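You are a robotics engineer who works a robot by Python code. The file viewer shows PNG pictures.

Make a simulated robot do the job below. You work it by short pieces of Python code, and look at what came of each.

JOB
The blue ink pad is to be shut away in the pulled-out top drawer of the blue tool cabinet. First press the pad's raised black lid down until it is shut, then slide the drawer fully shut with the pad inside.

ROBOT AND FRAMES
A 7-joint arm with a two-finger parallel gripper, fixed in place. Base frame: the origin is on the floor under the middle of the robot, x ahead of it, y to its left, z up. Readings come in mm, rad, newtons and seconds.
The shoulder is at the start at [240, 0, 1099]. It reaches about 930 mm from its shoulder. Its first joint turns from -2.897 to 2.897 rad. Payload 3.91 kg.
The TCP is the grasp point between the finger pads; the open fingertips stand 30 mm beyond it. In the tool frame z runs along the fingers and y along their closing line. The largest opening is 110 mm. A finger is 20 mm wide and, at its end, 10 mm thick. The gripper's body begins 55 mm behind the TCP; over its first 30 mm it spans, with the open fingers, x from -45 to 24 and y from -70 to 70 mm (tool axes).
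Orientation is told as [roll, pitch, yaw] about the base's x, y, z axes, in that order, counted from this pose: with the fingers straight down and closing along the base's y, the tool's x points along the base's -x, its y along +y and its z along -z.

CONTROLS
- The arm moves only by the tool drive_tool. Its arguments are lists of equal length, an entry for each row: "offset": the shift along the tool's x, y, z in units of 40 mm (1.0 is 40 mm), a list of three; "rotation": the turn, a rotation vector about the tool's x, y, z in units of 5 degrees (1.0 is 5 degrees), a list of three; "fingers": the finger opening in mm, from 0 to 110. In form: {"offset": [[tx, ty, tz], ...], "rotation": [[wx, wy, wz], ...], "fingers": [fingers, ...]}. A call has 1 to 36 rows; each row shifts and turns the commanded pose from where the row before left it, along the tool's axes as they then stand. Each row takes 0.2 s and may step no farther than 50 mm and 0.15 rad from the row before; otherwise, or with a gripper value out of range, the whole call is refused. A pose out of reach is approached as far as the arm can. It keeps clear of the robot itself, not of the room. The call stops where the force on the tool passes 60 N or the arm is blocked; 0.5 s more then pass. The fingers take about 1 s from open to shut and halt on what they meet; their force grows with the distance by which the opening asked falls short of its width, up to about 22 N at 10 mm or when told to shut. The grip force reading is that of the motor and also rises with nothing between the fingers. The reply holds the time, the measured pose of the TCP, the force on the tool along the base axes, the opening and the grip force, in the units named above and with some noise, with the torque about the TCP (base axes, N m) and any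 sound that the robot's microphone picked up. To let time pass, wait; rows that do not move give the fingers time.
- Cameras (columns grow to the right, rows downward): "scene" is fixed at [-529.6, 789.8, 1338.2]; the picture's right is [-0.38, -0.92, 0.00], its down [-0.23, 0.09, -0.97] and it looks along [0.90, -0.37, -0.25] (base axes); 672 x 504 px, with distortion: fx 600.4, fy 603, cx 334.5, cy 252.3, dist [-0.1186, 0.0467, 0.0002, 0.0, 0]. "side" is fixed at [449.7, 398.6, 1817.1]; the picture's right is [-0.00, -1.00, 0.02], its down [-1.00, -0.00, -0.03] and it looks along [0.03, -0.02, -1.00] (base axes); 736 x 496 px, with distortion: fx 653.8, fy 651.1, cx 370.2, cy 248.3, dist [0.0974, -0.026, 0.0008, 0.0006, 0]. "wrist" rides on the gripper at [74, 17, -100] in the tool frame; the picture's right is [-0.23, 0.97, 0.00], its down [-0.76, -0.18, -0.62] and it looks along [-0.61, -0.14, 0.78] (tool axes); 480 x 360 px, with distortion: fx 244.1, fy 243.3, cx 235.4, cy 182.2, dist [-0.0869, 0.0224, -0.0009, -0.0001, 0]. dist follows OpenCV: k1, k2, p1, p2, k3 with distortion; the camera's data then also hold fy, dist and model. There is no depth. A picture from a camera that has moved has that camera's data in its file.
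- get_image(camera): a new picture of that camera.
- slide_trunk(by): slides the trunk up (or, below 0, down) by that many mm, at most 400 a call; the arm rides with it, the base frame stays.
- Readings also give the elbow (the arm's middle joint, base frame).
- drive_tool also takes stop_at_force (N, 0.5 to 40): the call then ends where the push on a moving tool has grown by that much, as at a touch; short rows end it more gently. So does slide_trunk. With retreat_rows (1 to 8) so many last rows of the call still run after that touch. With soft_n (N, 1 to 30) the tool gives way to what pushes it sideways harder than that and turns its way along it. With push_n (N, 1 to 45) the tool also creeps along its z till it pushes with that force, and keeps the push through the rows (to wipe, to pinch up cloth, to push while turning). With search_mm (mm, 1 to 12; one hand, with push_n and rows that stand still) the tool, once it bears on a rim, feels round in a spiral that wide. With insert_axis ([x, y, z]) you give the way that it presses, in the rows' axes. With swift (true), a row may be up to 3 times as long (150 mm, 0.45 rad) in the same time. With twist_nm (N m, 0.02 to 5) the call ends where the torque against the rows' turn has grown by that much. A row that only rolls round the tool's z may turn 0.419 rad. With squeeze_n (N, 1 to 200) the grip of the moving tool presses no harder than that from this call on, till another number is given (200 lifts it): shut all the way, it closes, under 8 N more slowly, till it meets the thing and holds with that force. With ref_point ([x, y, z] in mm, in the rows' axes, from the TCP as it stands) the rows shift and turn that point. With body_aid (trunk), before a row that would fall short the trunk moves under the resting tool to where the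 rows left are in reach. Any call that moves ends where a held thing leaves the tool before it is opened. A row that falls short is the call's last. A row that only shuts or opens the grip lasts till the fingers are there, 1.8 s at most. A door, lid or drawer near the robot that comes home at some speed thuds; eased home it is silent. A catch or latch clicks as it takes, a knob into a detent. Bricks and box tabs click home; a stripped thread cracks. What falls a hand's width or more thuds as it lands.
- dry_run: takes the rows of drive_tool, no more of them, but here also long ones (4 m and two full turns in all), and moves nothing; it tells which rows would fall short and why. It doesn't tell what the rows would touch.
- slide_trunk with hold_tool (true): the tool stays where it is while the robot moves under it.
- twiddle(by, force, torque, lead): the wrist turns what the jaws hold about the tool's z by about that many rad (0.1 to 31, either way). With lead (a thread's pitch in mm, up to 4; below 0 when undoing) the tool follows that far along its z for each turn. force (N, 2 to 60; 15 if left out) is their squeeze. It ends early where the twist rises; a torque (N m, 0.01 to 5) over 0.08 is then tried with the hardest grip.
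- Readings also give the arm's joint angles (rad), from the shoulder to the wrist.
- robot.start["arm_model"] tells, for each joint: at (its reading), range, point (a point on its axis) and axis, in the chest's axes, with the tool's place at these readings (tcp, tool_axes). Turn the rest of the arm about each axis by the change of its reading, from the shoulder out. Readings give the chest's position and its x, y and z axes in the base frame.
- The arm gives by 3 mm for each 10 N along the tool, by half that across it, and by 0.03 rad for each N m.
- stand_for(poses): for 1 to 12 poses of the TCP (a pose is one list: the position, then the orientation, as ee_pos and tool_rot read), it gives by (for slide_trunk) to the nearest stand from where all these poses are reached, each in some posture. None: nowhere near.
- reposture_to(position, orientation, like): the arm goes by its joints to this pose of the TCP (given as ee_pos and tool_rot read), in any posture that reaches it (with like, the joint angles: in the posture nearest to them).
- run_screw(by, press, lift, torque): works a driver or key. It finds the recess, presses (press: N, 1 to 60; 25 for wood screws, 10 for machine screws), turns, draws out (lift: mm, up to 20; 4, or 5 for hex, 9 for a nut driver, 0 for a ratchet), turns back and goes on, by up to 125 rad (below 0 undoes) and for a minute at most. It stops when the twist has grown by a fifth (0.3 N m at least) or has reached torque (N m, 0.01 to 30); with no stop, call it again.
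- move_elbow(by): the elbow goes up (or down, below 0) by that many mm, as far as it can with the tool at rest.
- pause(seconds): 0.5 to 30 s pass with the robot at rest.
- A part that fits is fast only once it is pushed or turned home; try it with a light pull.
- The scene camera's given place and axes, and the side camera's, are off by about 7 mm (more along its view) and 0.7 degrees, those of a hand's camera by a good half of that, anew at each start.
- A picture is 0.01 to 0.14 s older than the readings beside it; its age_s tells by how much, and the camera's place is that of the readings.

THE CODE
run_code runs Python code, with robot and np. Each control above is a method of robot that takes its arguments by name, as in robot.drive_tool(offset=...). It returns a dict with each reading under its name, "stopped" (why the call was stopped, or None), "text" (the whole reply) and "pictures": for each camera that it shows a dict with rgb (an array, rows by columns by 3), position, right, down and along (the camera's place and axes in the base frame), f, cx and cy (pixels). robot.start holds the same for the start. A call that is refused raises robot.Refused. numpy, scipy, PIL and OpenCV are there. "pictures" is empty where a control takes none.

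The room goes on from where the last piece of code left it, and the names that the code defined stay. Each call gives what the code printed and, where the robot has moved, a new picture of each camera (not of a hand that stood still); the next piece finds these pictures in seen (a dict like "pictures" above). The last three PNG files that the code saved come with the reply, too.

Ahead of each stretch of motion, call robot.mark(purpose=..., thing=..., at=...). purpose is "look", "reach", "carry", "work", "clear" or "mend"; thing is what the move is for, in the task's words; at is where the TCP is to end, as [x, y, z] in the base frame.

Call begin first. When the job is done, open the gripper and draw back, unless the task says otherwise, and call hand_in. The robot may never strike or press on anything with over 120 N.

Request:
begin()

```text
The code runs in /workdir/runs/start0.
t: 0.0
ee_pos: [506.0, 36.8, 1168.1]
tool_rot: [0.002, 0.0, 0.0]
ft_force: [0.5, 0.0, 0.0]
torque: [0.01, 0.02, 0.0]
opening: 110.3
grip_force: 0.0
joint angles: [0.991, 1.784, -0.782, 2.218, -0.866, 2.011, -1.662]
elbow: [450.4, -274.1, 1200.8]
trunk travel left (down, up): [-614.0, 69.0]
chest position: [140.4, 0.6, 1097.8]
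chest axes: [[1.0, -0.0002, 0.0], [0.0002, 1.0, 0.0], [0.0, 0.0, 1.0]]
at 0 s; pictures: scene, wrist, side
```

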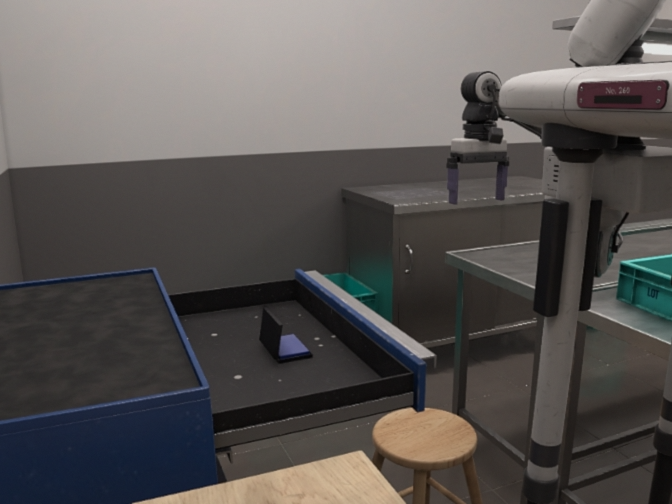

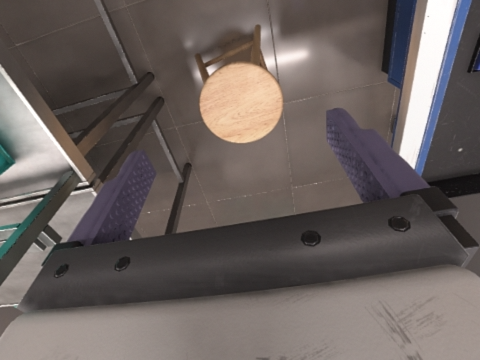

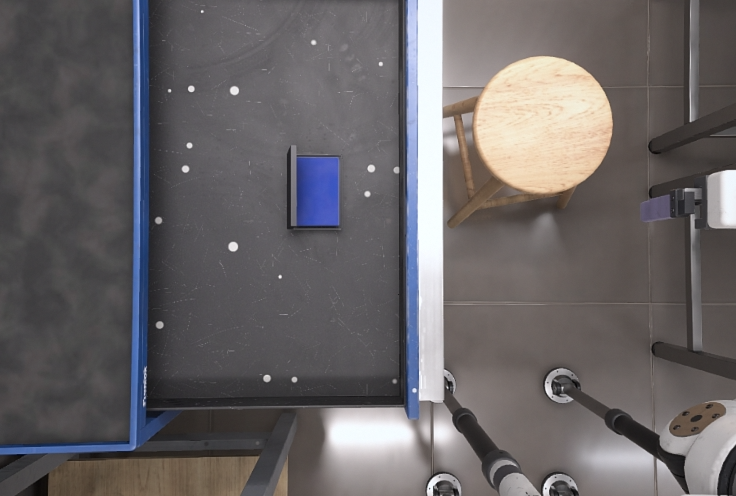

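```python
import cv2
from PIL import Image
S=robot.start
print(S.keys())
for k,v in S['pictures'].items():
    print(k,{a:b for a,b in v.items() if a!='rgb'})
print(S['arm_model'])
def crop(pic,box,s,name):
    im=Image.fromarray(pic['rgb']).crop(box); im=im.resize((im.width*s,im.height*s),Image.BICUBIC); im.save(name)
P=S['pictures']
def gcrop(pic,box,s,name,g=0.6):
    a=(255*(pic['rgb']/255.)**g).astype(np.uint8)
    im=Image.fromarray(a).crop(box); im=im.resize((im.width*s,im.height*s),Image.BICUBIC); im.save(name)
gcrop(P['scene'],(240,295,330,375),10,'a.png')
gcrop(P['side'],(270,135,360,245),9,'b.png')
gcrop(P['scene'],(140,250,460,480),4,'c.png')
```

```text
dict_keys(['stopped', 'text', 't', 'ee_pos', 'tool_rot', 'ft_force', 'torque', 'opening', 'grip_force', 'joint angles', 'elbow', 'trunk travel left (down, up)', 'chest position', 'chest axes', 'pictures', 'arm_model'])
scene {'position': array([-529.6,  789.8, 1338.2]), 'right': array([-0.3802, -0.9249,  0.    ]), 'down': array([-0.2287,  0.094 , -0.9689]), 'along': array([ 0.8962, -0.3684, -0.2473]), 'f': 600.4, 'cx': 334.5, 'cy': 252.3, 'fy': 603.0, 'dist': array([-0.1186,  0.0467,  0.0002,  0.    ,  0.    ]), 'model': 'radial', 'age_s': 0.112}
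wrist {'position': array([ 433.6,   52.8, 1268.2]), 'right': array([2.272e-01, 9.738e-01, 1.000e-04]), 'down': array([ 0.7629, -0.1781,  0.6215]), 'along': array([ 0.6053, -0.1411, -0.7834]), 'f': 244.1, 'cx': 235.4, 'cy': 182.2, 'fy': 243.3, 'dist': array([-0.0869,  0.0224, -0.0009, -0.0001,  0.    ]), 'model': 'radial', 'age_s': 0.106}
side {'position': array([ 449.7,  398.6, 1817.1]), 'right': array([-2.000e-04, -9.997e-01,  2.450e-02]), 'down': array([-9.997e-01, -4.000e-04, -2.630e-02]), 'along': array([ 0.0263, -0.0245, -0.9994]), 'f': 653.8, 'cx': 370.2, 'cy': 248.3, 'fy': 651.1, 'dist': array([ 0.0974, -0.026 ,  0.0008,  0.0006,  0.    ]), 'model': 'radial', 'age_s': 0.116}
{'at': [0.991, 1.7832, -0.78261, 2.21796, -0.86516, 2.00992, -1.6612], 'range': [[-2.86234, 2.86234], [-1.15192, 2.16421], [-2.56563, 2.56563], [0.03491, 2.56563], [-2.86234, 2.86234], [-2.00713, 2.00713], [-3.00197, 3.00197]], 'point': [[100.0, 0.0, 100.0], [100.0, 0.0, 0.0], [157.8, -88.3, 22.8], [310.7, -276.3, 100.3], [346.1, -184.7, 170.1], [366.2, 35.9, 274.4], [366.2, 35.9, 204.4]], 'axis': [[0.0, 0.0, -1.0], [-0.8365, -0.5479, 0.0], [0.5356, -0.8177, 0.2108], [-0.6747, -0.2642, 0.6892], [0.0823, 0.901, 0.426], [-0.9959, 0.0906, 0.0009], [-0.0008, 0.0009, -1.0]], 'slides': [False, False, False, False, False, False, False], 'tcp': [366.1, 36.1, 69.4], 'tool_axes': [[-1.0, 0.0004, 0.0008], [0.0004, 1.0, 0.0009], [-0.0008, 0.0009, -1.0]]}
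at 0 s; pictures: a.png, b.png, c.png
```

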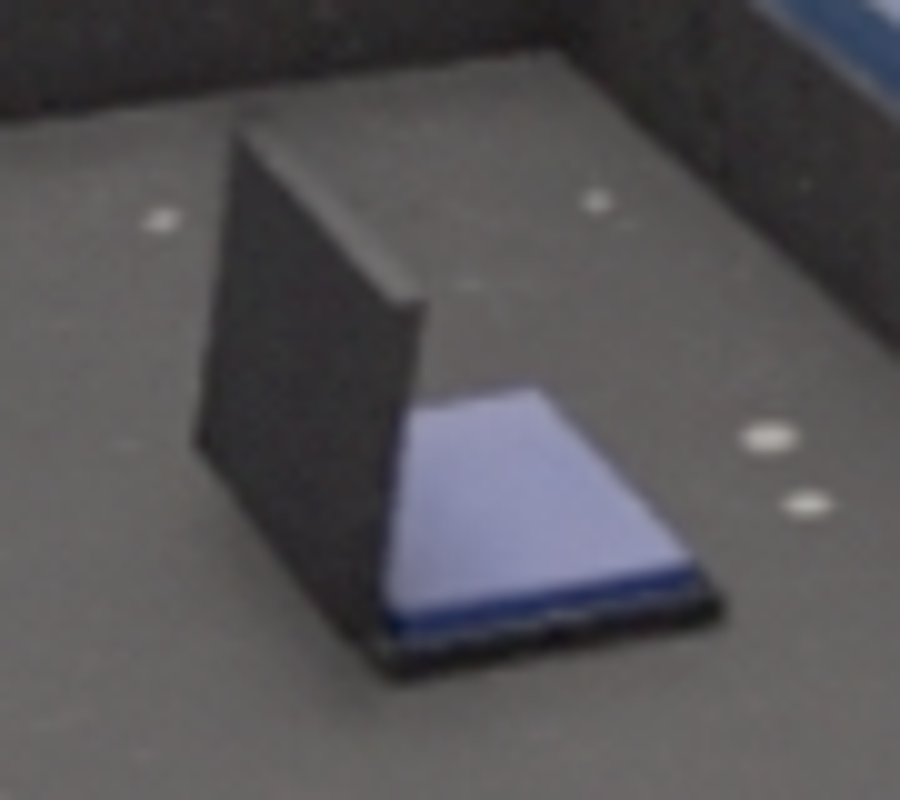

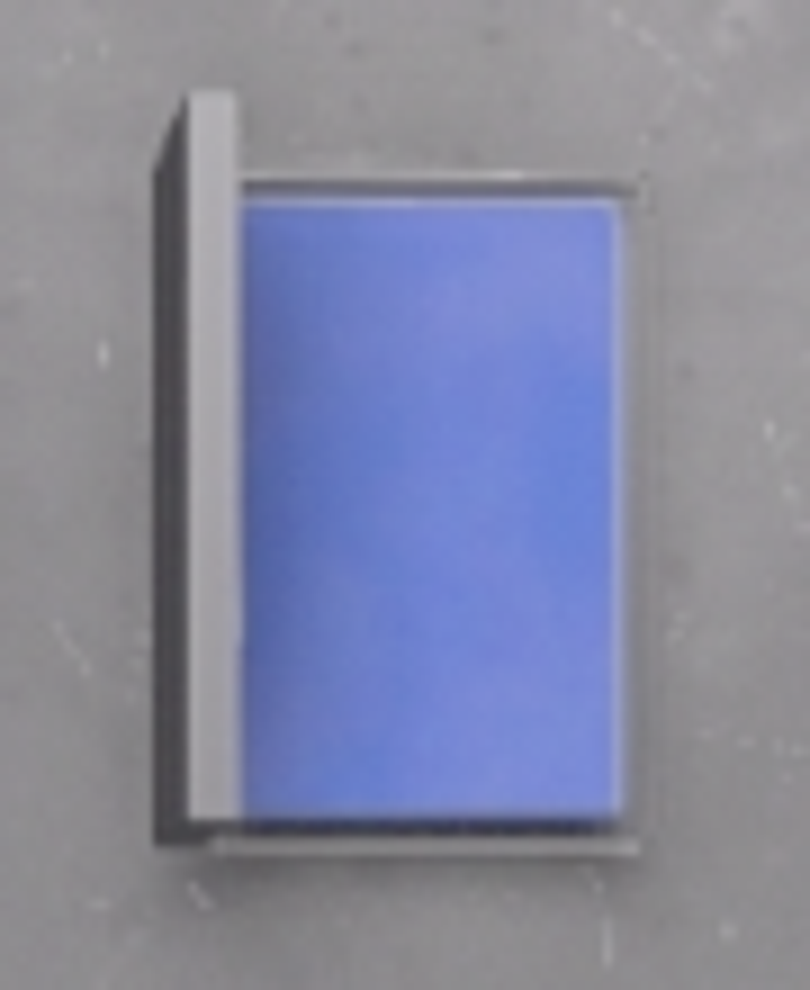

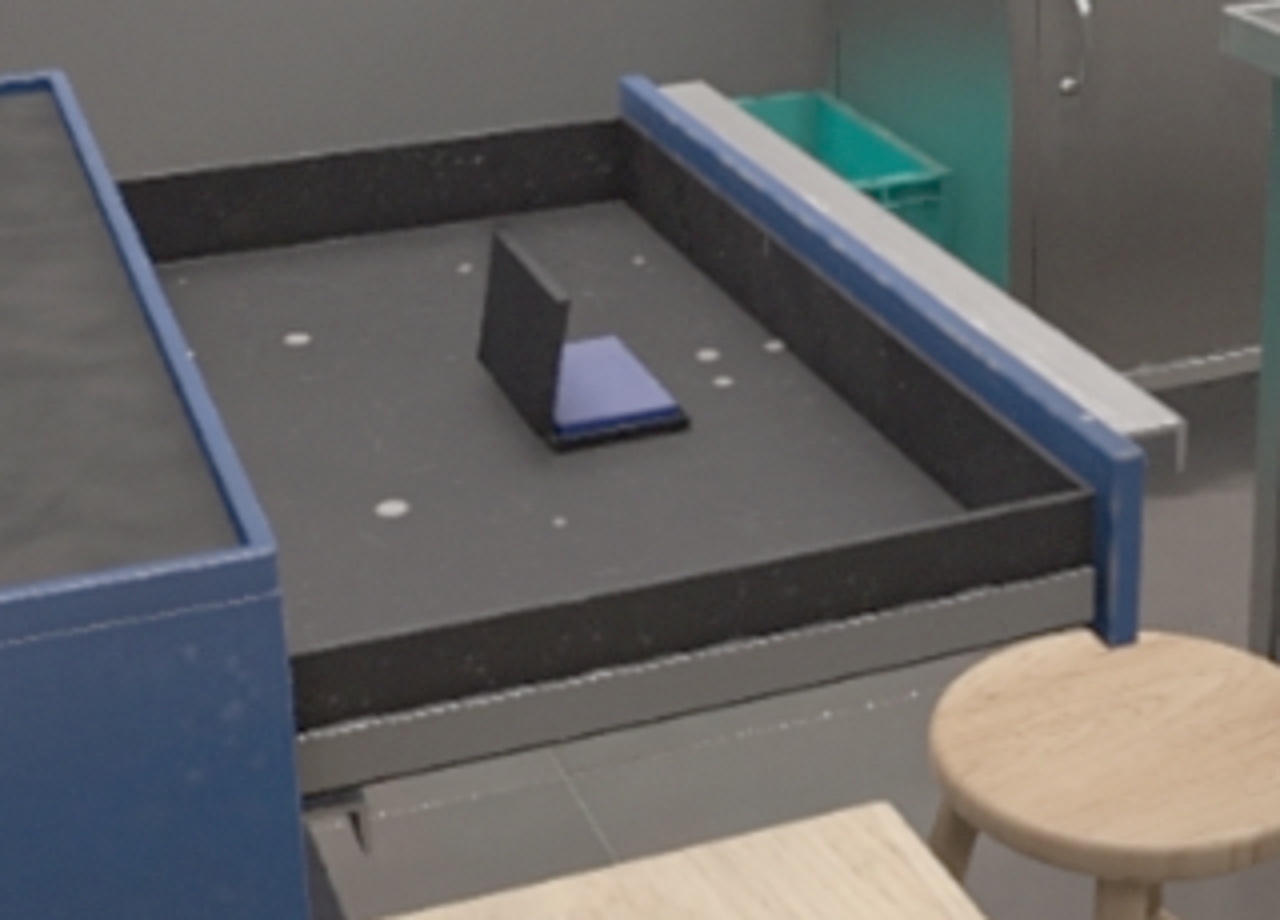

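```python
def ray(p,u,v):
    K=np.array([[p['f'],0,p['cx']],[0,p['fy'],p['cy']],[0,0,1]])
    n=cv2.undistortPoints(np.array([[[u,v]]],float),K,np.array(p['dist'],float))[0,0]
    d=n[0]*np.array(p['right'])+n[1]*np.array(p['down'])+np.array(p['along'])
    return np.array(p['position'],float),d/np.linalg.norm(d)
def proj(p,X):
    X=np.atleast_2d(np.array(X,float))-p['position']
    c=np.stack([X@p['right'],X@p['down'],X@p['along']],1)
    K=np.array([[p['f'],0,p['cx']],[0,p['fy'],p['cy']],[0,0,1]])
    return cv2.projectPoints(c,np.zeros(3),np.zeros(3),K,np.array(p['dist'],float))[0][:,0]
def tri(*obs):
    A=np.zeros((3,3));b=np.zeros(3);rs=[]
    for p,u,v in obs:
        o,d=ray(p,u,v);M=np.eye(3)-np.outer(d,d);A+=M;b+=M@o;rs.append((o,M))
    X=np.linalg.solve(A,b)
    return X.round(1),[round(np.linalg.norm(M@(X-o)),1) for o,M in rs]
def atz(p,u,v,z):
    o,d=ray(p,u,v);return (o+d*(z-o[2])/d[2]).round(1)
sc,sd,wr=P['scene'],P['side'],P['wrist']
A_=lambda x,y:(sc,240+x/10-.5,295+y/10-.5)
B_=lambda x,y:(sd,270+x/9-.5,135+y/9-.5)
C_=lambda x,y:(sc,140+x/4-.5,250+y/4-.5)
pts={'lid top far back':(A_(237,125),B_(188,92)),
'lid top near back':(A_(397,305),B_(189,820)),
'lid top near front':(A_(427,300),B_(240,820)),
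'ink far front':(A_(538,388),B_(620,200)),
'ink near front':(A_(695,560),B_(622,818)),
'base near front':(A_(722,598),B_(642,853)),
'lid bottom far back':(A_(195,445),B_(153,172)),
'lid bottom near back':(A_(355,645),B_(153,845)),
'dot1':(A_(768,437),(sd,371,168.5)),
'dot2':(A_(806,503),(sd,367.3,194)),
'dot3':(C_(392,508),(sd,233,246.5)),
'dot4':(C_(297,340),(sd,234,90.5)),
'dot5':(A_(160,219),(sd,313.7,42.3)),
'dot6':(A_(596,202),(sd,380.7,63.7)),
'front near top out':(C_(1143,457),(sd,419,418)),
'front near top in':(C_(1115,461),(sd,409,418)),
'handle near out':(C_(1185,422),(sd,443,401)),
'cab corner':(C_(275,548),(sd,135,450)),
}
for k,o in pts.items(): print(k,*tri(*o))
gcrop(sd,(380,350,470,440),9,'a.png',0.8)
gcrop(sd,(100,370,190,470),9,'b.png',0.7)
gcrop(wr,(340,0,480,220),4,'c.png',0.8)
```

```text
lid top far back [614.3 482.7 922.3] [np.float64(3.2), np.float64(3.2)]
lid top near back [503.3 482.5 922.4] [np.float64(3.1), np.float64(3.1)]
lid top near front [503.6 475.6 922.2] [np.float64(2.3), np.float64(2.3)]
ink far front [609.4 419.4 856.1] [np.float64(2.6), np.float64(2.6)]
ink near front [508.1 419.8 857.6] [np.float64(1.8), np.float64(1.8)]
base near front [502.6 416.4 851.1] [np.float64(2.0), np.float64(2.0)]
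lid bottom far back [613.8 494.7 853.3] [np.float64(3.6), np.float64(3.6)]
lid bottom near back [503.  494.  854.4] [np.float64(4.1), np.float64(4.1)]
dot1 [594.4 371.9 843.2] [np.float64(1.8), np.float64(1.8)]
dot2 [556.1 377.6 844. ] [np.float64(1.6), np.float64(1.6)]
dot3 [476.9 574.1 843.6] [np.float64(3.4), np.float64(3.4)]
dot4 [709.4 572.7 839.4] [np.float64(4.3), np.float64(4.3)]
dot5 [783.  456.3 839.8] [np.float64(2.8), np.float64(2.8)]
dot6 [751.9 356.8 840.7] [np.float64(2.3), np.float64(2.3)]
front near top out [243.3 311.5 922.9] [np.float64(0.8), np.float64(0.8)]
front near top in [243.3 324.8 923.5] [np.float64(0.5), np.float64(0.5)]
handle near out [265.7 278.4 923.3] [np.float64(0.2), np.float64(0.2)]
cab corner [216.5 671.2 964.2] [np.float64(2.8), np.float64(2.8)]
at 0 s; pictures: a.png, b.png, c.png
```

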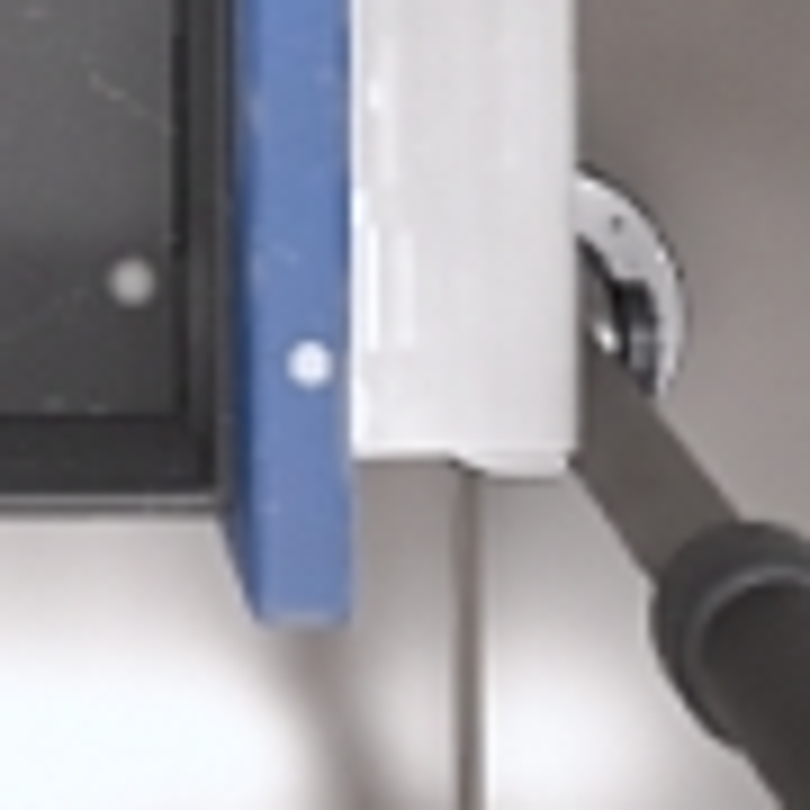

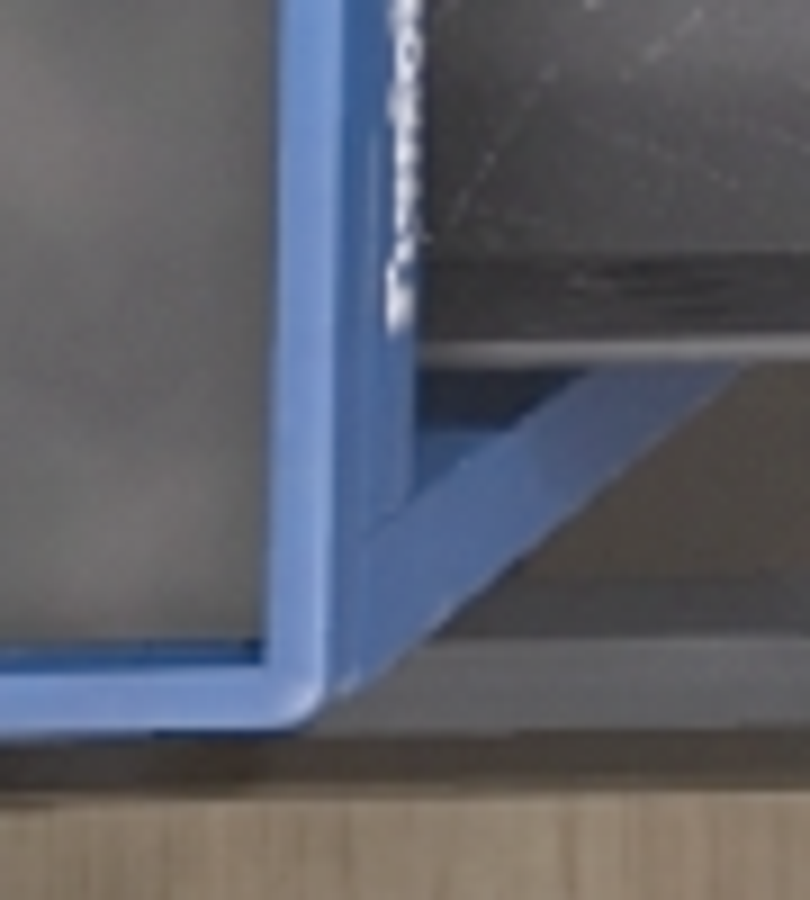

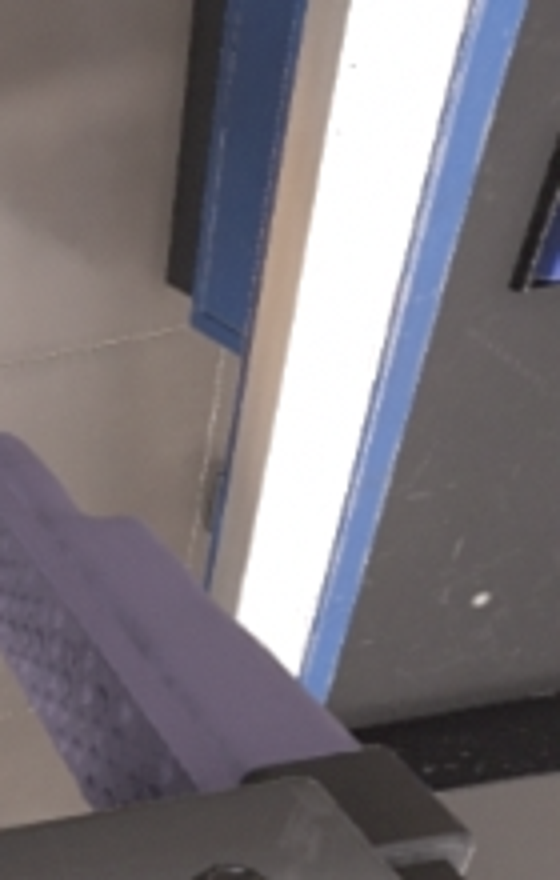

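```python
from scipy.spatial.transform import Rotation as Rot, Slerp
from scipy.interpolate import CubicSpline, PchipInterpolator
R0=np.diag([-1.,1,-1])
def Rof(rpy): return Rot.from_euler('xyz',rpy).as_matrix()@R0
def rows(p,R,poses):
    off=[];rot=[];p=np.array(p,float)
    for q,Q in poses:
        q=np.array(q,float)
        off.append((R.T@(q-p)/40).tolist()); rot.append((np.degrees(Rot.from_matrix(R.T@Q).as_rotvec())/5).tolist())
        p,R=q,Q
    return off,rot
def bez(ctrl,n,ease=True):
    ctrl=np.array(ctrl,float);t=np.linspace(0,1,600)
    from math import comb
    k=len(ctrl)-1
    C=sum(comb(k,i)*((1-t)**(k-i)*t**i)[:,None]*ctrl[i] for i in range(k+1))
    s=np.r_[0,np.cumsum(np.linalg.norm(np.diff(C,axis=0),axis=1))]
    w=np.minimum(1,np.minimum(np.arange(1,n+1),np.arange(n,0,-1))/3.5) if ease else np.ones(n)
    u=np.cumsum(w)/w.sum()
    return np.stack([np.interp(u*s[-1],s,C[:,j]) for j in range(3)],1),u
def show(r): print(r['text'])
last=S
path,u=bez([S['ee_pos'],[540,330,1085],[558,505,1035],[558,516,985]],15)
print(np.linalg.norm(np.diff(np.vstack([S['ee_pos'],path]),axis=0),axis=1).round(0)); print(path.round(0))
off,rot=rows(S['ee_pos'],Rof(S['tool_rot']),[(q,R0) for q in path])
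ex=[([558,512,938],R0),([558,450,920],R0),([558,432,888],R0),([558,420,990],R0),([558,230,980],Rof([.5,0,0])),([558,230,930],Rof([.5,0,0])),([558,625,930],Rof([.5,0,0]))]
o2,r2=rows(S['ee_pos'],Rof(S['tool_rot']),[(q,R0) for q in path]+ex)
print(robot.dry_run(offset=o2,rotation=r2,fingers=[0]*len(o2))['text'])
print(Rof([.5,0,0]))
print('far front corner',atz(sc,*C_(640,76)[1:],921))
```

```text
[12. 24. 36. 42. 42. 42. 42. 42. 42. 42. 42. 42. 36. 24. 12.]
[[ 507.   48. 1165.]
 [ 510.   71. 1158.]
 [ 514.  106. 1149.]
 [ 519.  146. 1137.]
 [ 523.  186. 1125.]
 [ 528.  226. 1114.]
 [ 532.  266. 1102.]
 [ 537.  306. 1089.]
 [ 541.  346. 1077.]
 [ 545.  386. 1063.]
 [ 549.  425. 1048.]
 [ 553.  463. 1031.]
 [ 556.  494. 1013.]
 [ 558.  511.  996.]
 [ 558.  516.  985.]]
every row is in reach
[[-1.          0.          0.        ]
 [ 0.          0.87758256  0.47942554]
 [ 0.          0.47942554 -0.87758256]]
far front corner [862.7 313.7 921. ]
at 0 s; pictures: scene, wrist, side
```

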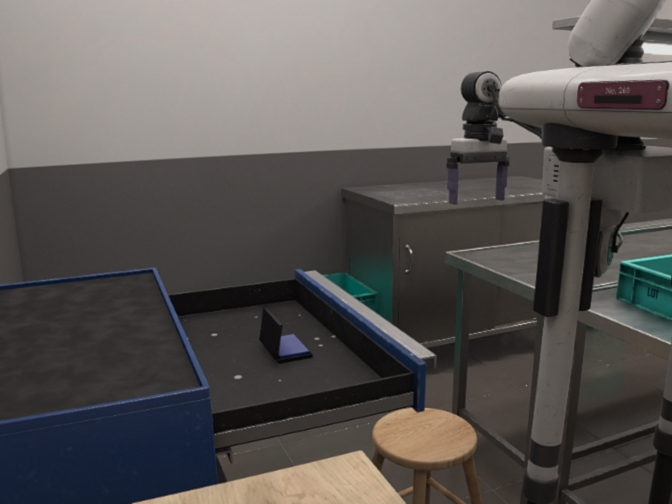

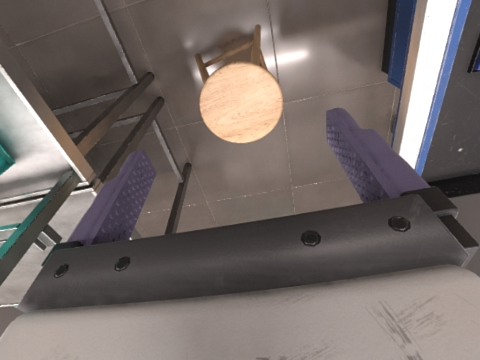

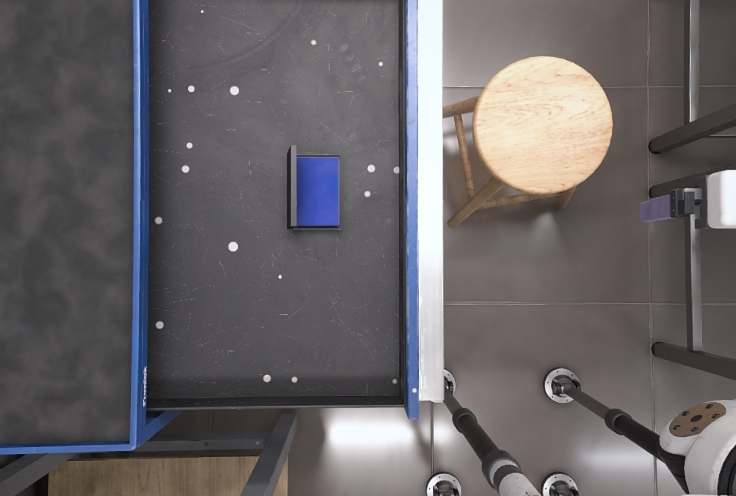

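```python
robot.mark(purpose="reach",thing="the ink pad's raised black lid",at=[558,516,985])
fg=[float(max(0,110-11*(i+1))) for i in range(15)]
last=robot.drive_tool(offset=off,rotation=rot,fingers=fg)
show(last)
```

```text
t: 3.5
ee_pos: [555.6, 514.4, 982.4]
tool_rot: [0.002, 0.002, -0.002]
ft_force: [0.4, 0.0, -0.9]
torque: [0.0, 0.01, -0.02]
opening: 0.0
grip_force: 16.8
joint angles: [-0.347, 1.801, -1.625, 1.328, -1.333, 1.574, -1.47]
elbow: [558.8, 152.9, 1176.6]
joints allow a turn about the tool's z of: [4.538, -1.571]
trunk travel left (down, up): [-614.0, 69.0]
chest position: [140.4, 0.6, 1097.3]
chest axes: [[1.0, 0.0001, 0.0], [-0.0001, 1.0, 0.0], [0.0, 0.0, 1.0]]
at 4 s; pictures: scene, wrist, side
```

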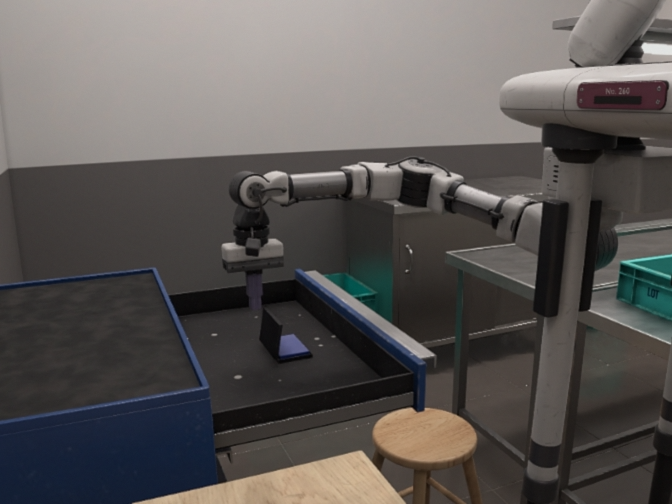

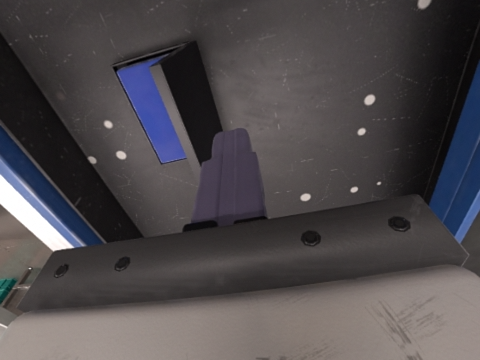

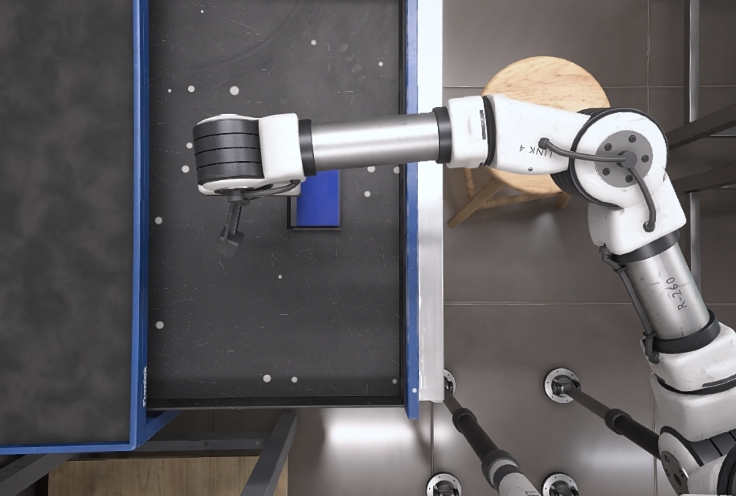

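```python
P1=dict(seen)
def over(pic,box,s,name,X,g=0.6):
    a=(255*(pic['rgb']/255.)**g).astype(np.uint8)
    im=Image.fromarray(a).crop(box); im=np.array(im.resize((im.width*s,im.height*s),Image.BICUBIC))
    if len(X):
      for u,v in proj(pic,X):
        cv2.circle(im,(int((u+.5-box[0])*s),int((v+.5-box[1])*s)),3,(255,0,0),-1)
    Image.fromarray(im).save(name)
X={k:tri(*o)[0] for k,o in pts.items()}
e=np.array(last['ee_pos'])
tips=[e+[a,b,-30] for a in(-10,10) for b in (-10,10)]
over(P1['scene'],(210,230,330,375),7,'a.png',list(X.values())+tips)
over(P1['wrist'],(80,20,400,220),4,'b.png',list(X.values())[:14]+tips)
print({a:b for a,b in P1['wrist'].items() if a!='rgb'})
```

```text
{'position': array([ 483.1,  530.1, 1082.9]), 'right': array([2.290e-01, 9.734e-01, 5.000e-04]), 'down': array([ 0.7631, -0.1799,  0.6207]), 'along': array([ 0.6043, -0.1418, -0.7841]), 'f': 244.1, 'cx': 235.4, 'cy': 182.2, 'fy': 243.3, 'dist': array([-0.0869,  0.0224, -0.0009, -0.0001,  0.    ]), 'model': 'radial', 'age_s': 0.127}
at 4 s; pictures: a.png, b.png
```

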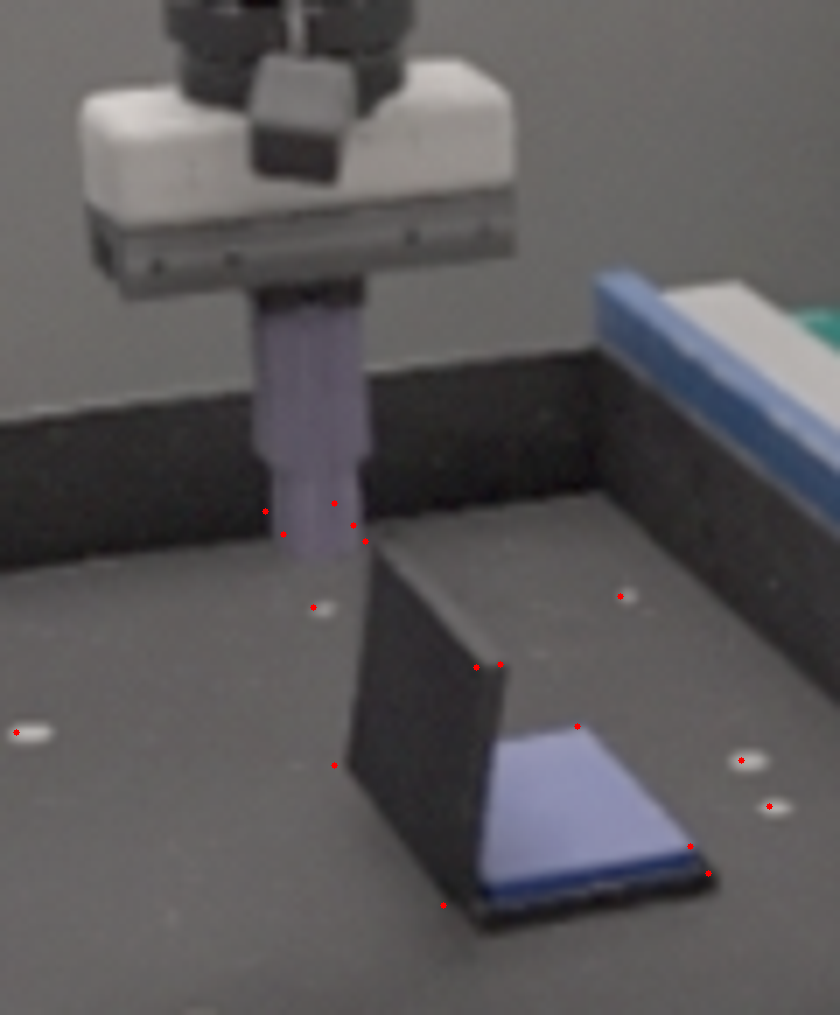

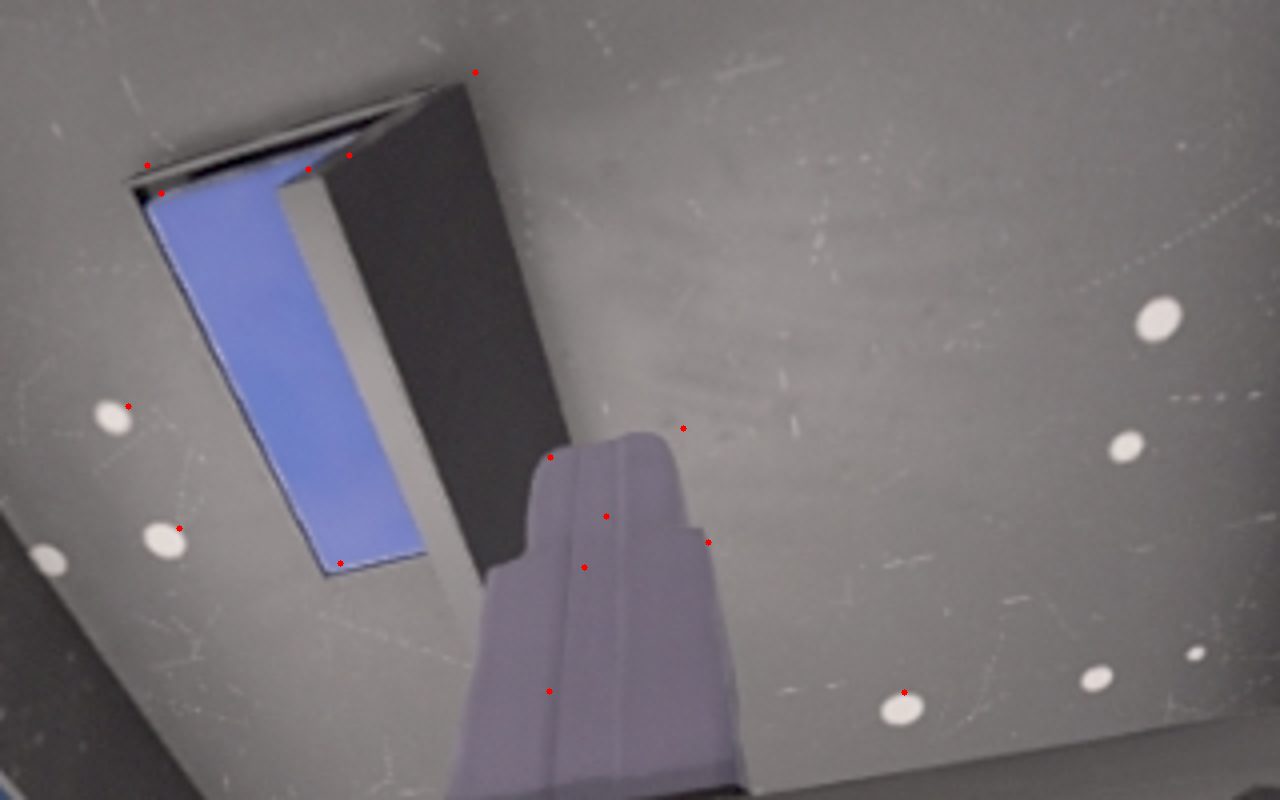

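```python
from scipy.optimize import least_squares
w1=P1['wrist']
W_=lambda x,y:(w1,80+x/4-.5,20+y/4-.5)
obs={k:list(o) for k,o in pts.items()}
for k,xy in {'lid top near back':(323,175),'lid top near front':(277,187),'ink far front':(330,571),'ink near front':(147,206),'base near front':(128,180),'lid bottom near back':(464,84),'dot1':(165,540),'dot2':(113,417),'dot4':(902,709)}.items(): obs[k].append(W_(*xy))
obs['dot3'].append((w1,424,2))
obs['d7']=[(sd,185.3,169),W_(1158,319)]; obs['d8']=[(sd,189.3,145.3),W_(1126,446)]; obs['d9']=[(sd,191,89),W_(1096,678)]
obs['d10']=[(sd,396.5,170),W_(47,560),C_(773,346)]
obs['dot6'].append((wr,340+481/4-.5,599/4-.5))
e0=np.array(S['ee_pos'])
known=[(e+[-10,0,-30],(sc,210+322/7-.5,230+557/7-.5)),(e+[-10,0,-30],W_(603,440)),
       (e0+[-10,60,-30],(sc,454,203.3)),(e0+[-10,-60,-30],(sc,501,199.5))]
def adj(p,x):
    i=0 if p is sc else 1 if p is sd else 2
    d=x[6*i:6*i+6];Q=Rot.from_rotvec(d[3:]).as_matrix()
    q=dict(p);q['position']=p['position']+d[:3]
    for a in('right','down','along'):q[a]=Q@p[a]
    return q
names=list(obs)
def res(x):
    r=[x[:18]/np.array([5]*3+[.008]*3+[5]*3+[.008]*3+[2.5]*3+[.005]*3)]
    for j,k in enumerate(names):
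        for p,u,v in obs[k]: r.append((proj(adj(p,x),x[18+3*j:21+3*j])[0]-[u,v])/.5)
    for Xk,(p,u,v) in known: r.append((proj(adj(p,x),Xk)[0]-[u,v])/(.7 if p is sc else 2))
    return np.concatenate(r)
x0=np.r_[np.zeros(18),np.concatenate([tri(*obs[k])[0] for k in names])]
sol=least_squares(res,x0,loss='soft_l1',x_scale='jac');xs=sol.x
print(xs[:18].reshape(3,6).round(4),np.abs(sol.fun).max(),sol.fun[-8:].round(1))
for j,k in enumerate(names):print(k,xs[18+3*j:21+3*j].round(1))
```

```text
[[-2.43980e+00  6.52390e+00 -1.70220e+00  5.20000e-03 -1.19000e-02
  -8.40000e-03]
 [ 1.23080e+00 -2.42700e-01 -1.29821e+01 -2.70000e-03  1.00000e-03
  -8.50000e-03]
 [ 3.75300e-01  2.37460e+00 -1.60060e+00 -1.62000e-02  4.00000e-04
  -4.60000e-03]] 262.67492884123703 [-0.8  1.1  1.6  0.7  1.   0.1  0.7  0.2]
lid top far back [612.1 479.4 932.5]
lid top near back [503.8 480.1 930.4]
lid top near front [503.6 472.9 930.5]
ink far front [606.9 417.4 864.4]
ink near front [508.4 417.9 865.5]
base near front [502.9 414.2 860.3]
lid bottom far back [612.  491.5 863.7]
lid bottom near back [503.8 491.4 862.6]
dot1 [591.9 370.2 853.4]
dot2 [554.6 376.  853.4]
dot3 [496.2 572.9 844.3]
dot4 [705.9 567.4 849.9]
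dot5 [775.5 452.1 853.7]
dot6 [735.2 357.6 883. ]
front near top out [246.1 311.5 925.6]
front near top in [246.4 324.8 926.2]
handle near out [268.  278.8 926.2]
cab corner [224.1 668.9 966.2]
d7 [592.9 639.2 844.4]
d8 [627.3 633.2 844.8]
d9 [708.7 629.3 846.6]
d10 [589.3 332.9 854.1]
at 4 s; pictures: none, as the robot has not moved
```

```python
obs['dot3'].pop();obs['dot6'].pop()
obs['d11']=[(sd,158.5,220),(w1,424,2)]
names=list(obs)
x0=np.r_[np.zeros(18),np.concatenate([tri(*obs[k])[0] for k in names])]
sol=least_squares(res,x0,loss='soft_l1',x_scale='jac');xs=sol.x
print(xs[:18].reshape(3,6).round(4),np.abs(sol.fun).max(),sol.fun[-8:].round(1))
for j,k in enumerate(names):print(k,xs[18+3*j:21+3*j].round(1))
```

```text
[[-1.25235e+01  9.36500e-01  4.18440e+00  7.80000e-03 -8.70000e-03
  -1.00000e-03]
 [ 2.98000e-02 -3.03750e+00 -3.98050e+00 -5.00000e-04 -9.00000e-04
  -1.60000e-03]
 [ 5.92800e-01  1.65130e+00  2.18800e-01 -3.30000e-03 -3.00000e-04
  -1.70000e-03]] 2.504699543314989 [-0.1 -0.1  0.6  0.   0.4  0.   0.2  0. ]
lid top far back [614.2 480.7 930.1]
lid top near back [504.6 480.5 928.5]
lid top near front [504.5 473.1 928.7]
ink far front [609.5 418.1 861.3]
ink near front [509.5 418.1 862.3]
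base near front [504.  414.2 856.8]
lid bottom far back [614.1 493.  860.6]
lid bottom near back [504.6 492.8 859.8]
dot1 [594.5 370.2 849.6]
dot2 [556.6 375.9 849.7]
dot3 [478.9 572.2 848.7]
dot4 [708.7 570.7 848.4]
dot5 [780.5 454.4 849.5]
dot6 [749.7 355.6 849.7]
front near top out [245.  308.4 924.2]
front near top in [245.1 321.9 924.9]
handle near out [267.3 275.5 924.7]
cab corner [220.2 669.1 966.3]
d7 [592.4 641.1 849. ]
d8 [627.3 635.7 848.2]
d9 [709.8 632.5 848.9]
d10 [592.  332.4 850. ]
d11 [517.5 678.2 851.4]
at 4 s; pictures: none, as the robot has not moved
```

```python
def arc(a,r=57,t=8):
    a=np.radians(a);return np.array([558,485-r*np.cos(a)+t*np.sin(a)+9,858+r*np.sin(a)+t*np.cos(a)+30])
def go(poses,f=0,**kw):
    global last
    o,r_=rows(last['ee_pos'],Rof(last['tool_rot']),poses)
    last=robot.drive_tool(offset=o,rotation=r_,fingers=list(f) if hasattr(f,'__len__') else [f]*len(o),**kw);show(last);return last
robot.mark(purpose="reach",thing="the ink pad's raised black lid",at=[558,500,946])
go([(q,R0) for q in ([556,514,974],[557,512,961],[558,507,951],[558,500,946])])
robot.mark(purpose="work",thing="the ink pad's raised black lid",at=arc(0).round().tolist())
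go([(arc(a),R0) for a in np.arange(84,35,-4.8)],stop_at_force=6)
gcrop(robot.get_image(camera='scene')['pictures']['scene'],(220,260,330,375),8,'a.png')
```

```text
t: 4.7
ee_pos: [559.8, 499.6, 947.8]
tool_rot: [0.002, 0.002, -0.002]
ft_force: [-0.1, -0.1, 0.6]
torque: [-0.01, -0.01, 0.01]
opening: 0.0
grip_force: 17.0
joint angles: [-0.298, 1.759, -1.655, 1.401, -1.368, 1.52, -1.452]
elbow: [570.1, 140.3, 1166.1]
joints allow a turn about the tool's z of: [4.538, -1.571]
trunk travel left (down, up): [-614.0, 69.0]
chest position: [140.4, 0.6, 1097.3]
chest axes: [[1.0, 0.0, 0.0], [0.0, 1.0, 0.0], [0.0, 0.0, 1.0]]
t: 7.3
ee_pos: [556.9, 454.9, 928.5]
tool_rot: [0.001, -0.008, 0.007]
ft_force: [0.2, 0.0, -0.2]
torque: [0.01, -0.02, 0.01]
opening: 0.0
grip_force: 16.7
joint angles: [-0.171, 1.754, -1.663, 1.59, -1.393, 1.478, -1.405]
elbow: [580.6, 93.8, 1162.8]
joints allow a turn about the tool's z of: [4.538, -1.571]
trunk travel left (down, up): [-614.0, 69.0]
chest position: [140.4, 0.6, 1097.3]
chest axes: [[1.0, 0.0, 0.0], [0.0, 1.0, 0.0], [0.0, 0.0, 1.0]]
heard: thud
at 7 s; pictures: scene, wrist, side, a.png
```

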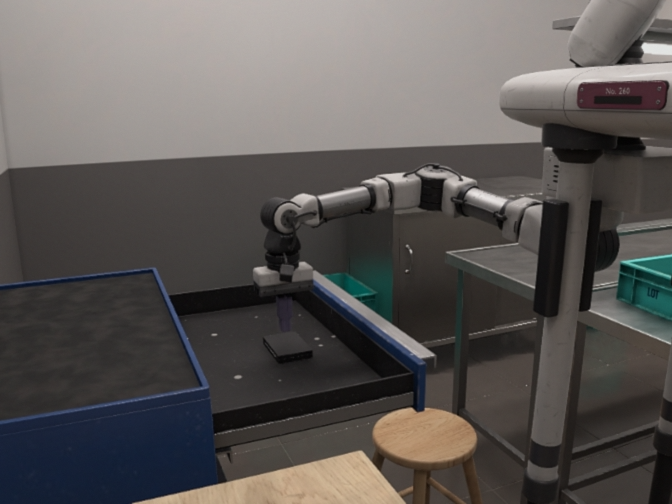

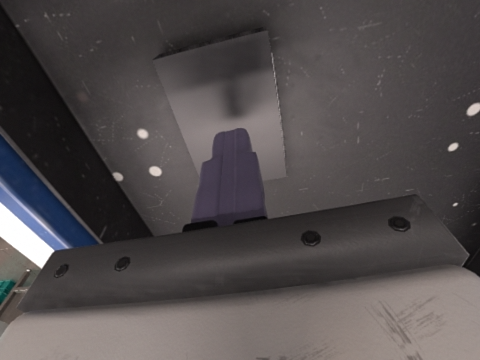

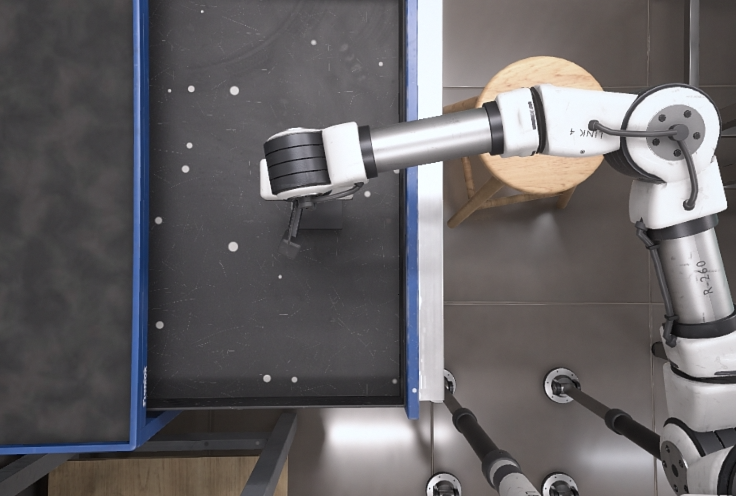

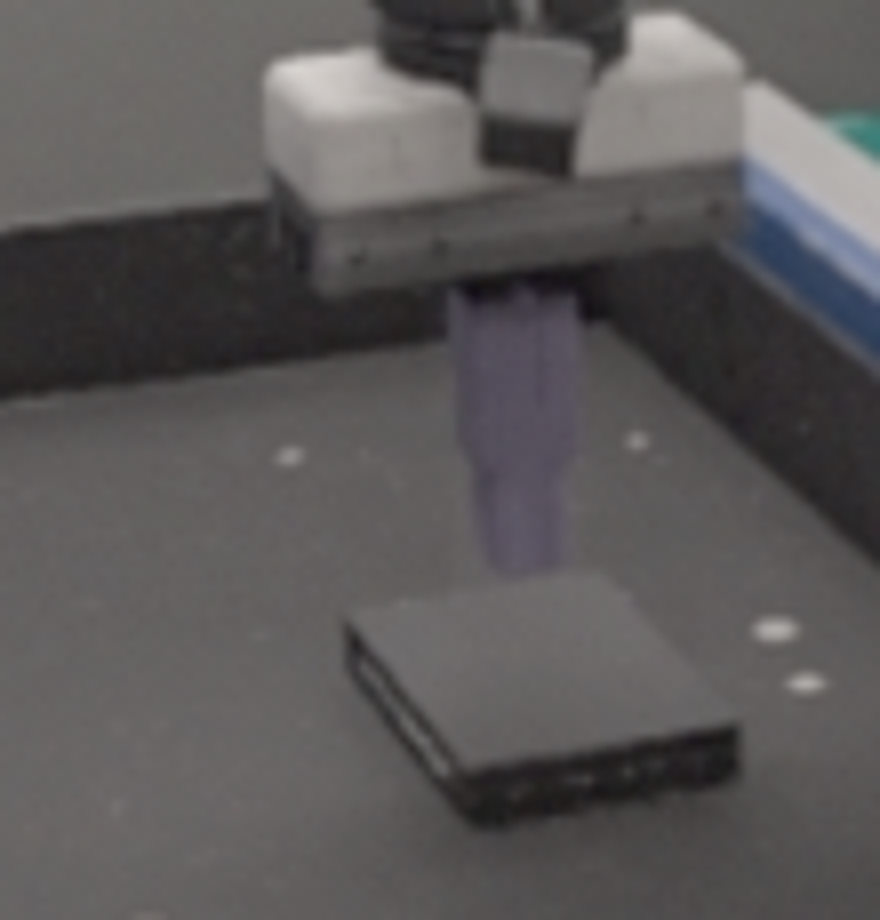

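```python
P2=dict(seen)
robot.mark(purpose="work",thing="the ink pad's black lid",at=[558,434,897])
path,u=bez([last['ee_pos'],[558,436,917],[558,434,905]],7,ease=False)
path=list(path)+[[558,434,z] for z in np.arange(903,888,-2)]
go([(q,R0) for q in path],stop_at_force=7)
gcrop(robot.get_image(camera='scene')['pictures']['scene'],(220,260,330,375),8,'a.png')
```

```text
t: 10.5
ee_pos: [558.2, 432.1, 899.3]
tool_rot: [-0.003, 0.004, -0.002]
ft_force: [-0.5, -1.0, 1.2]
torque: [-0.01, -0.02, -0.01]
opening: 0.0
grip_force: 16.8
joint angles: [-0.115, 1.721, -1.695, 1.656, -1.424, 1.44, -1.388]
elbow: [590.2, 76.8, 1149.4]
joints allow a turn about the tool's z of: [4.538, -1.571]
trunk travel left (down, up): [-613.0, 69.0]
chest position: [138.9, 0.6, 1098.0]
chest axes: [[1.0, 0.0, 0.0002], [0.0, 1.0, 0.0001], [-0.0002, -0.0001, 1.0]]
stopped in row 14: the force on the tool changed by as much as was asked; the commanded pose now lies on the row's line, as far along as the tool got
at 11 s; pictures: scene, wrist, side, a.png
```

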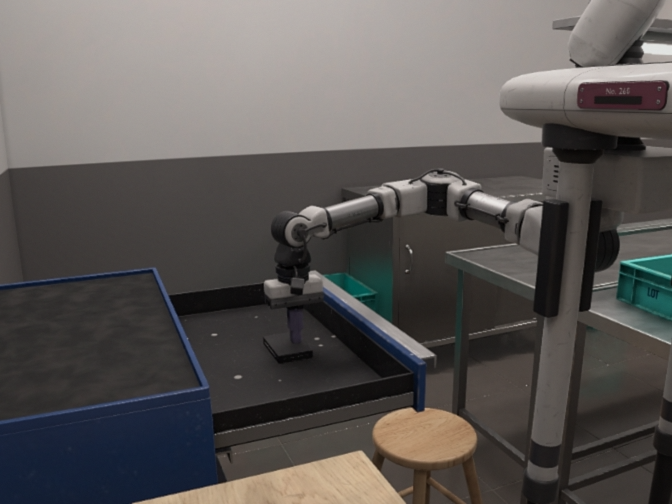

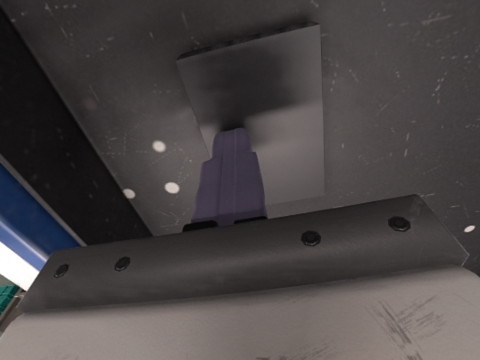

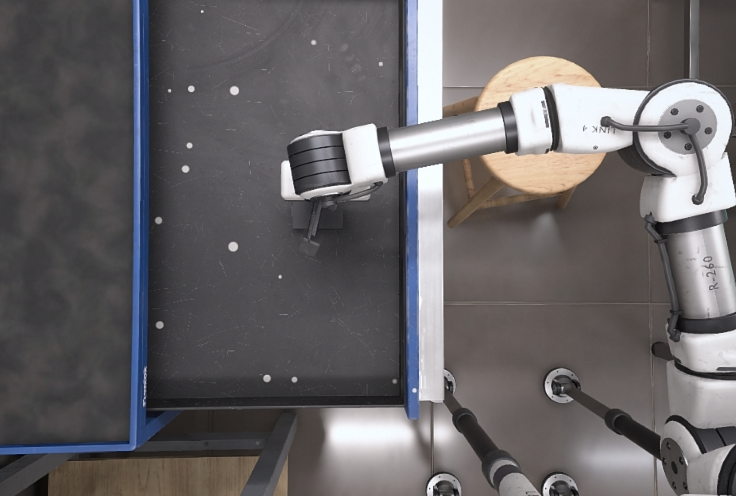

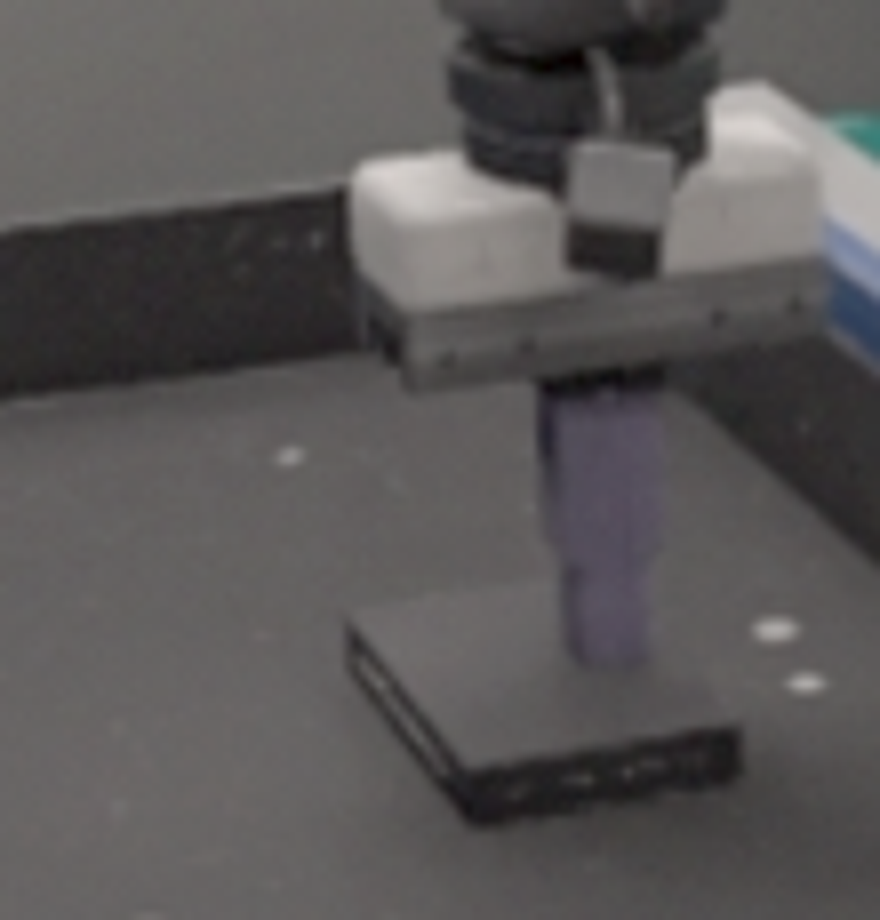

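```python
P3=dict(seen)
scA,sdA=adj(sc,xs),adj(sd,xs);w3=adj(P3['wrist'],xs);w2=adj(P2['wrist'],xs)
D_=lambda x,y:(scA,220+x/8-.5,260+y/8-.5)
print('near front',tri(D_(741,722),(w3,177,60.5),(w2,152.5,60)))
print('near back',tri(D_(468,770),(w3,320,25.5),(w2,267.5,31)))
print('far back',tri(D_(343,613),(w3,325,194),(w2,286,177)))
gcrop(P3['wrist'],(150,10,350,130),6,'a.png',0.5)
TILT=0.45
Rt=Rof([TILT,0,0])
tip=np.array([555,258,903.]); goal=tip-30*Rt[:,2]; print(goal,'leading edge',tip+10*Rt[:,1])
e=np.array(last['ee_pos'])
path,u=bez([e,e+[0,0,110],[556,330,1010],[555,205,1040],goal+[0,-12,25],goal],14)
poses=[(q,Rof([TILT*np.clip((a-.15)/.75,0,1),0,0])) for q,a in zip(path,u)]
for q,Q in poses:print(q.round(),(q+30*Q[:,2]+10*Q[:,1]).round(),(q-55*Q[:,2]-70*Q[:,1]).round())
o2,r2=rows(e,Rof(last['tool_rot']),poses+[(goal+[0,200,0],Rt),(goal+[0,385,0],Rt)])
print(robot.dry_run(offset=o2,rotation=r2,fingers=[0]*len(o2))['text'])
o,d=ray(scA,*C_(1182,470)[1:]);print('lip bottom',o+d*(267.3-o[0])/d[0])
for v in(20,180,380):print(atz(sdA,443,v,925),atz(sdA,140 if v<300 else 138,v,966))
```

```text
near front (array([505.7, 413. , 865.1]), [np.float64(0.3), np.float64(1.0), np.float64(0.8)])
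near back (array([505.9, 484.9, 865.1]), [np.float64(1.1), np.float64(1.6), np.float64(0.7)])
far back (array([615.3, 484.9, 865.8]), [np.float64(0.7), np.float64(1.2), np.float64(0.6)])
[555.         244.95103398 930.01341307] leading edge [555.         267.00447102 907.34965534]
[558. 432. 907.] [558. 442. 877.] [558. 362. 962.]
[558. 430. 922.] [558. 440. 892.] [558. 360. 977.]
[558. 423. 944.] [558. 433. 914.] [558. 353. 999.]
[558. 407. 966.] [558. 419. 937.] [ 558.  335. 1018.]
[557. 386. 983.] [557. 399. 954.] [ 557.  311. 1030.]
[557. 362. 994.] [557. 376. 966.] [ 557.  284. 1038.]
[ 557.  336. 1002.] [557. 352. 974.] [ 557.  256. 1041.]
[ 556.  309. 1005.] [556. 326. 979.] [ 556.  227. 1040.]
[ 556.  282. 1004.] [556. 301. 978.] [ 556.  198. 1034.]
[555. 256. 995.] [555. 277. 971.] [ 555.  171. 1021.]
[555. 239. 975.] [555. 261. 952.] [555. 153. 997.]
[555. 238. 952.] [555. 260. 929.] [555. 151. 971.]
[555. 242. 937.] [555. 264. 914.] [555. 155. 956.]
[555. 245. 930.] [555. 267. 907.] [555. 158. 949.]
every row is in reach
lip bottom [267.3        275.57441265 902.59161877]
[785.7 273.8 925. ] [764.8 666.7 966. ]
[567.4 273.9 925. ] [560.6 667.6 966. ]
[295.5 275.5 925. ] [306.6 667.3 966. ]
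at 11 s; pictures: scene, wrist, side, a.png
```

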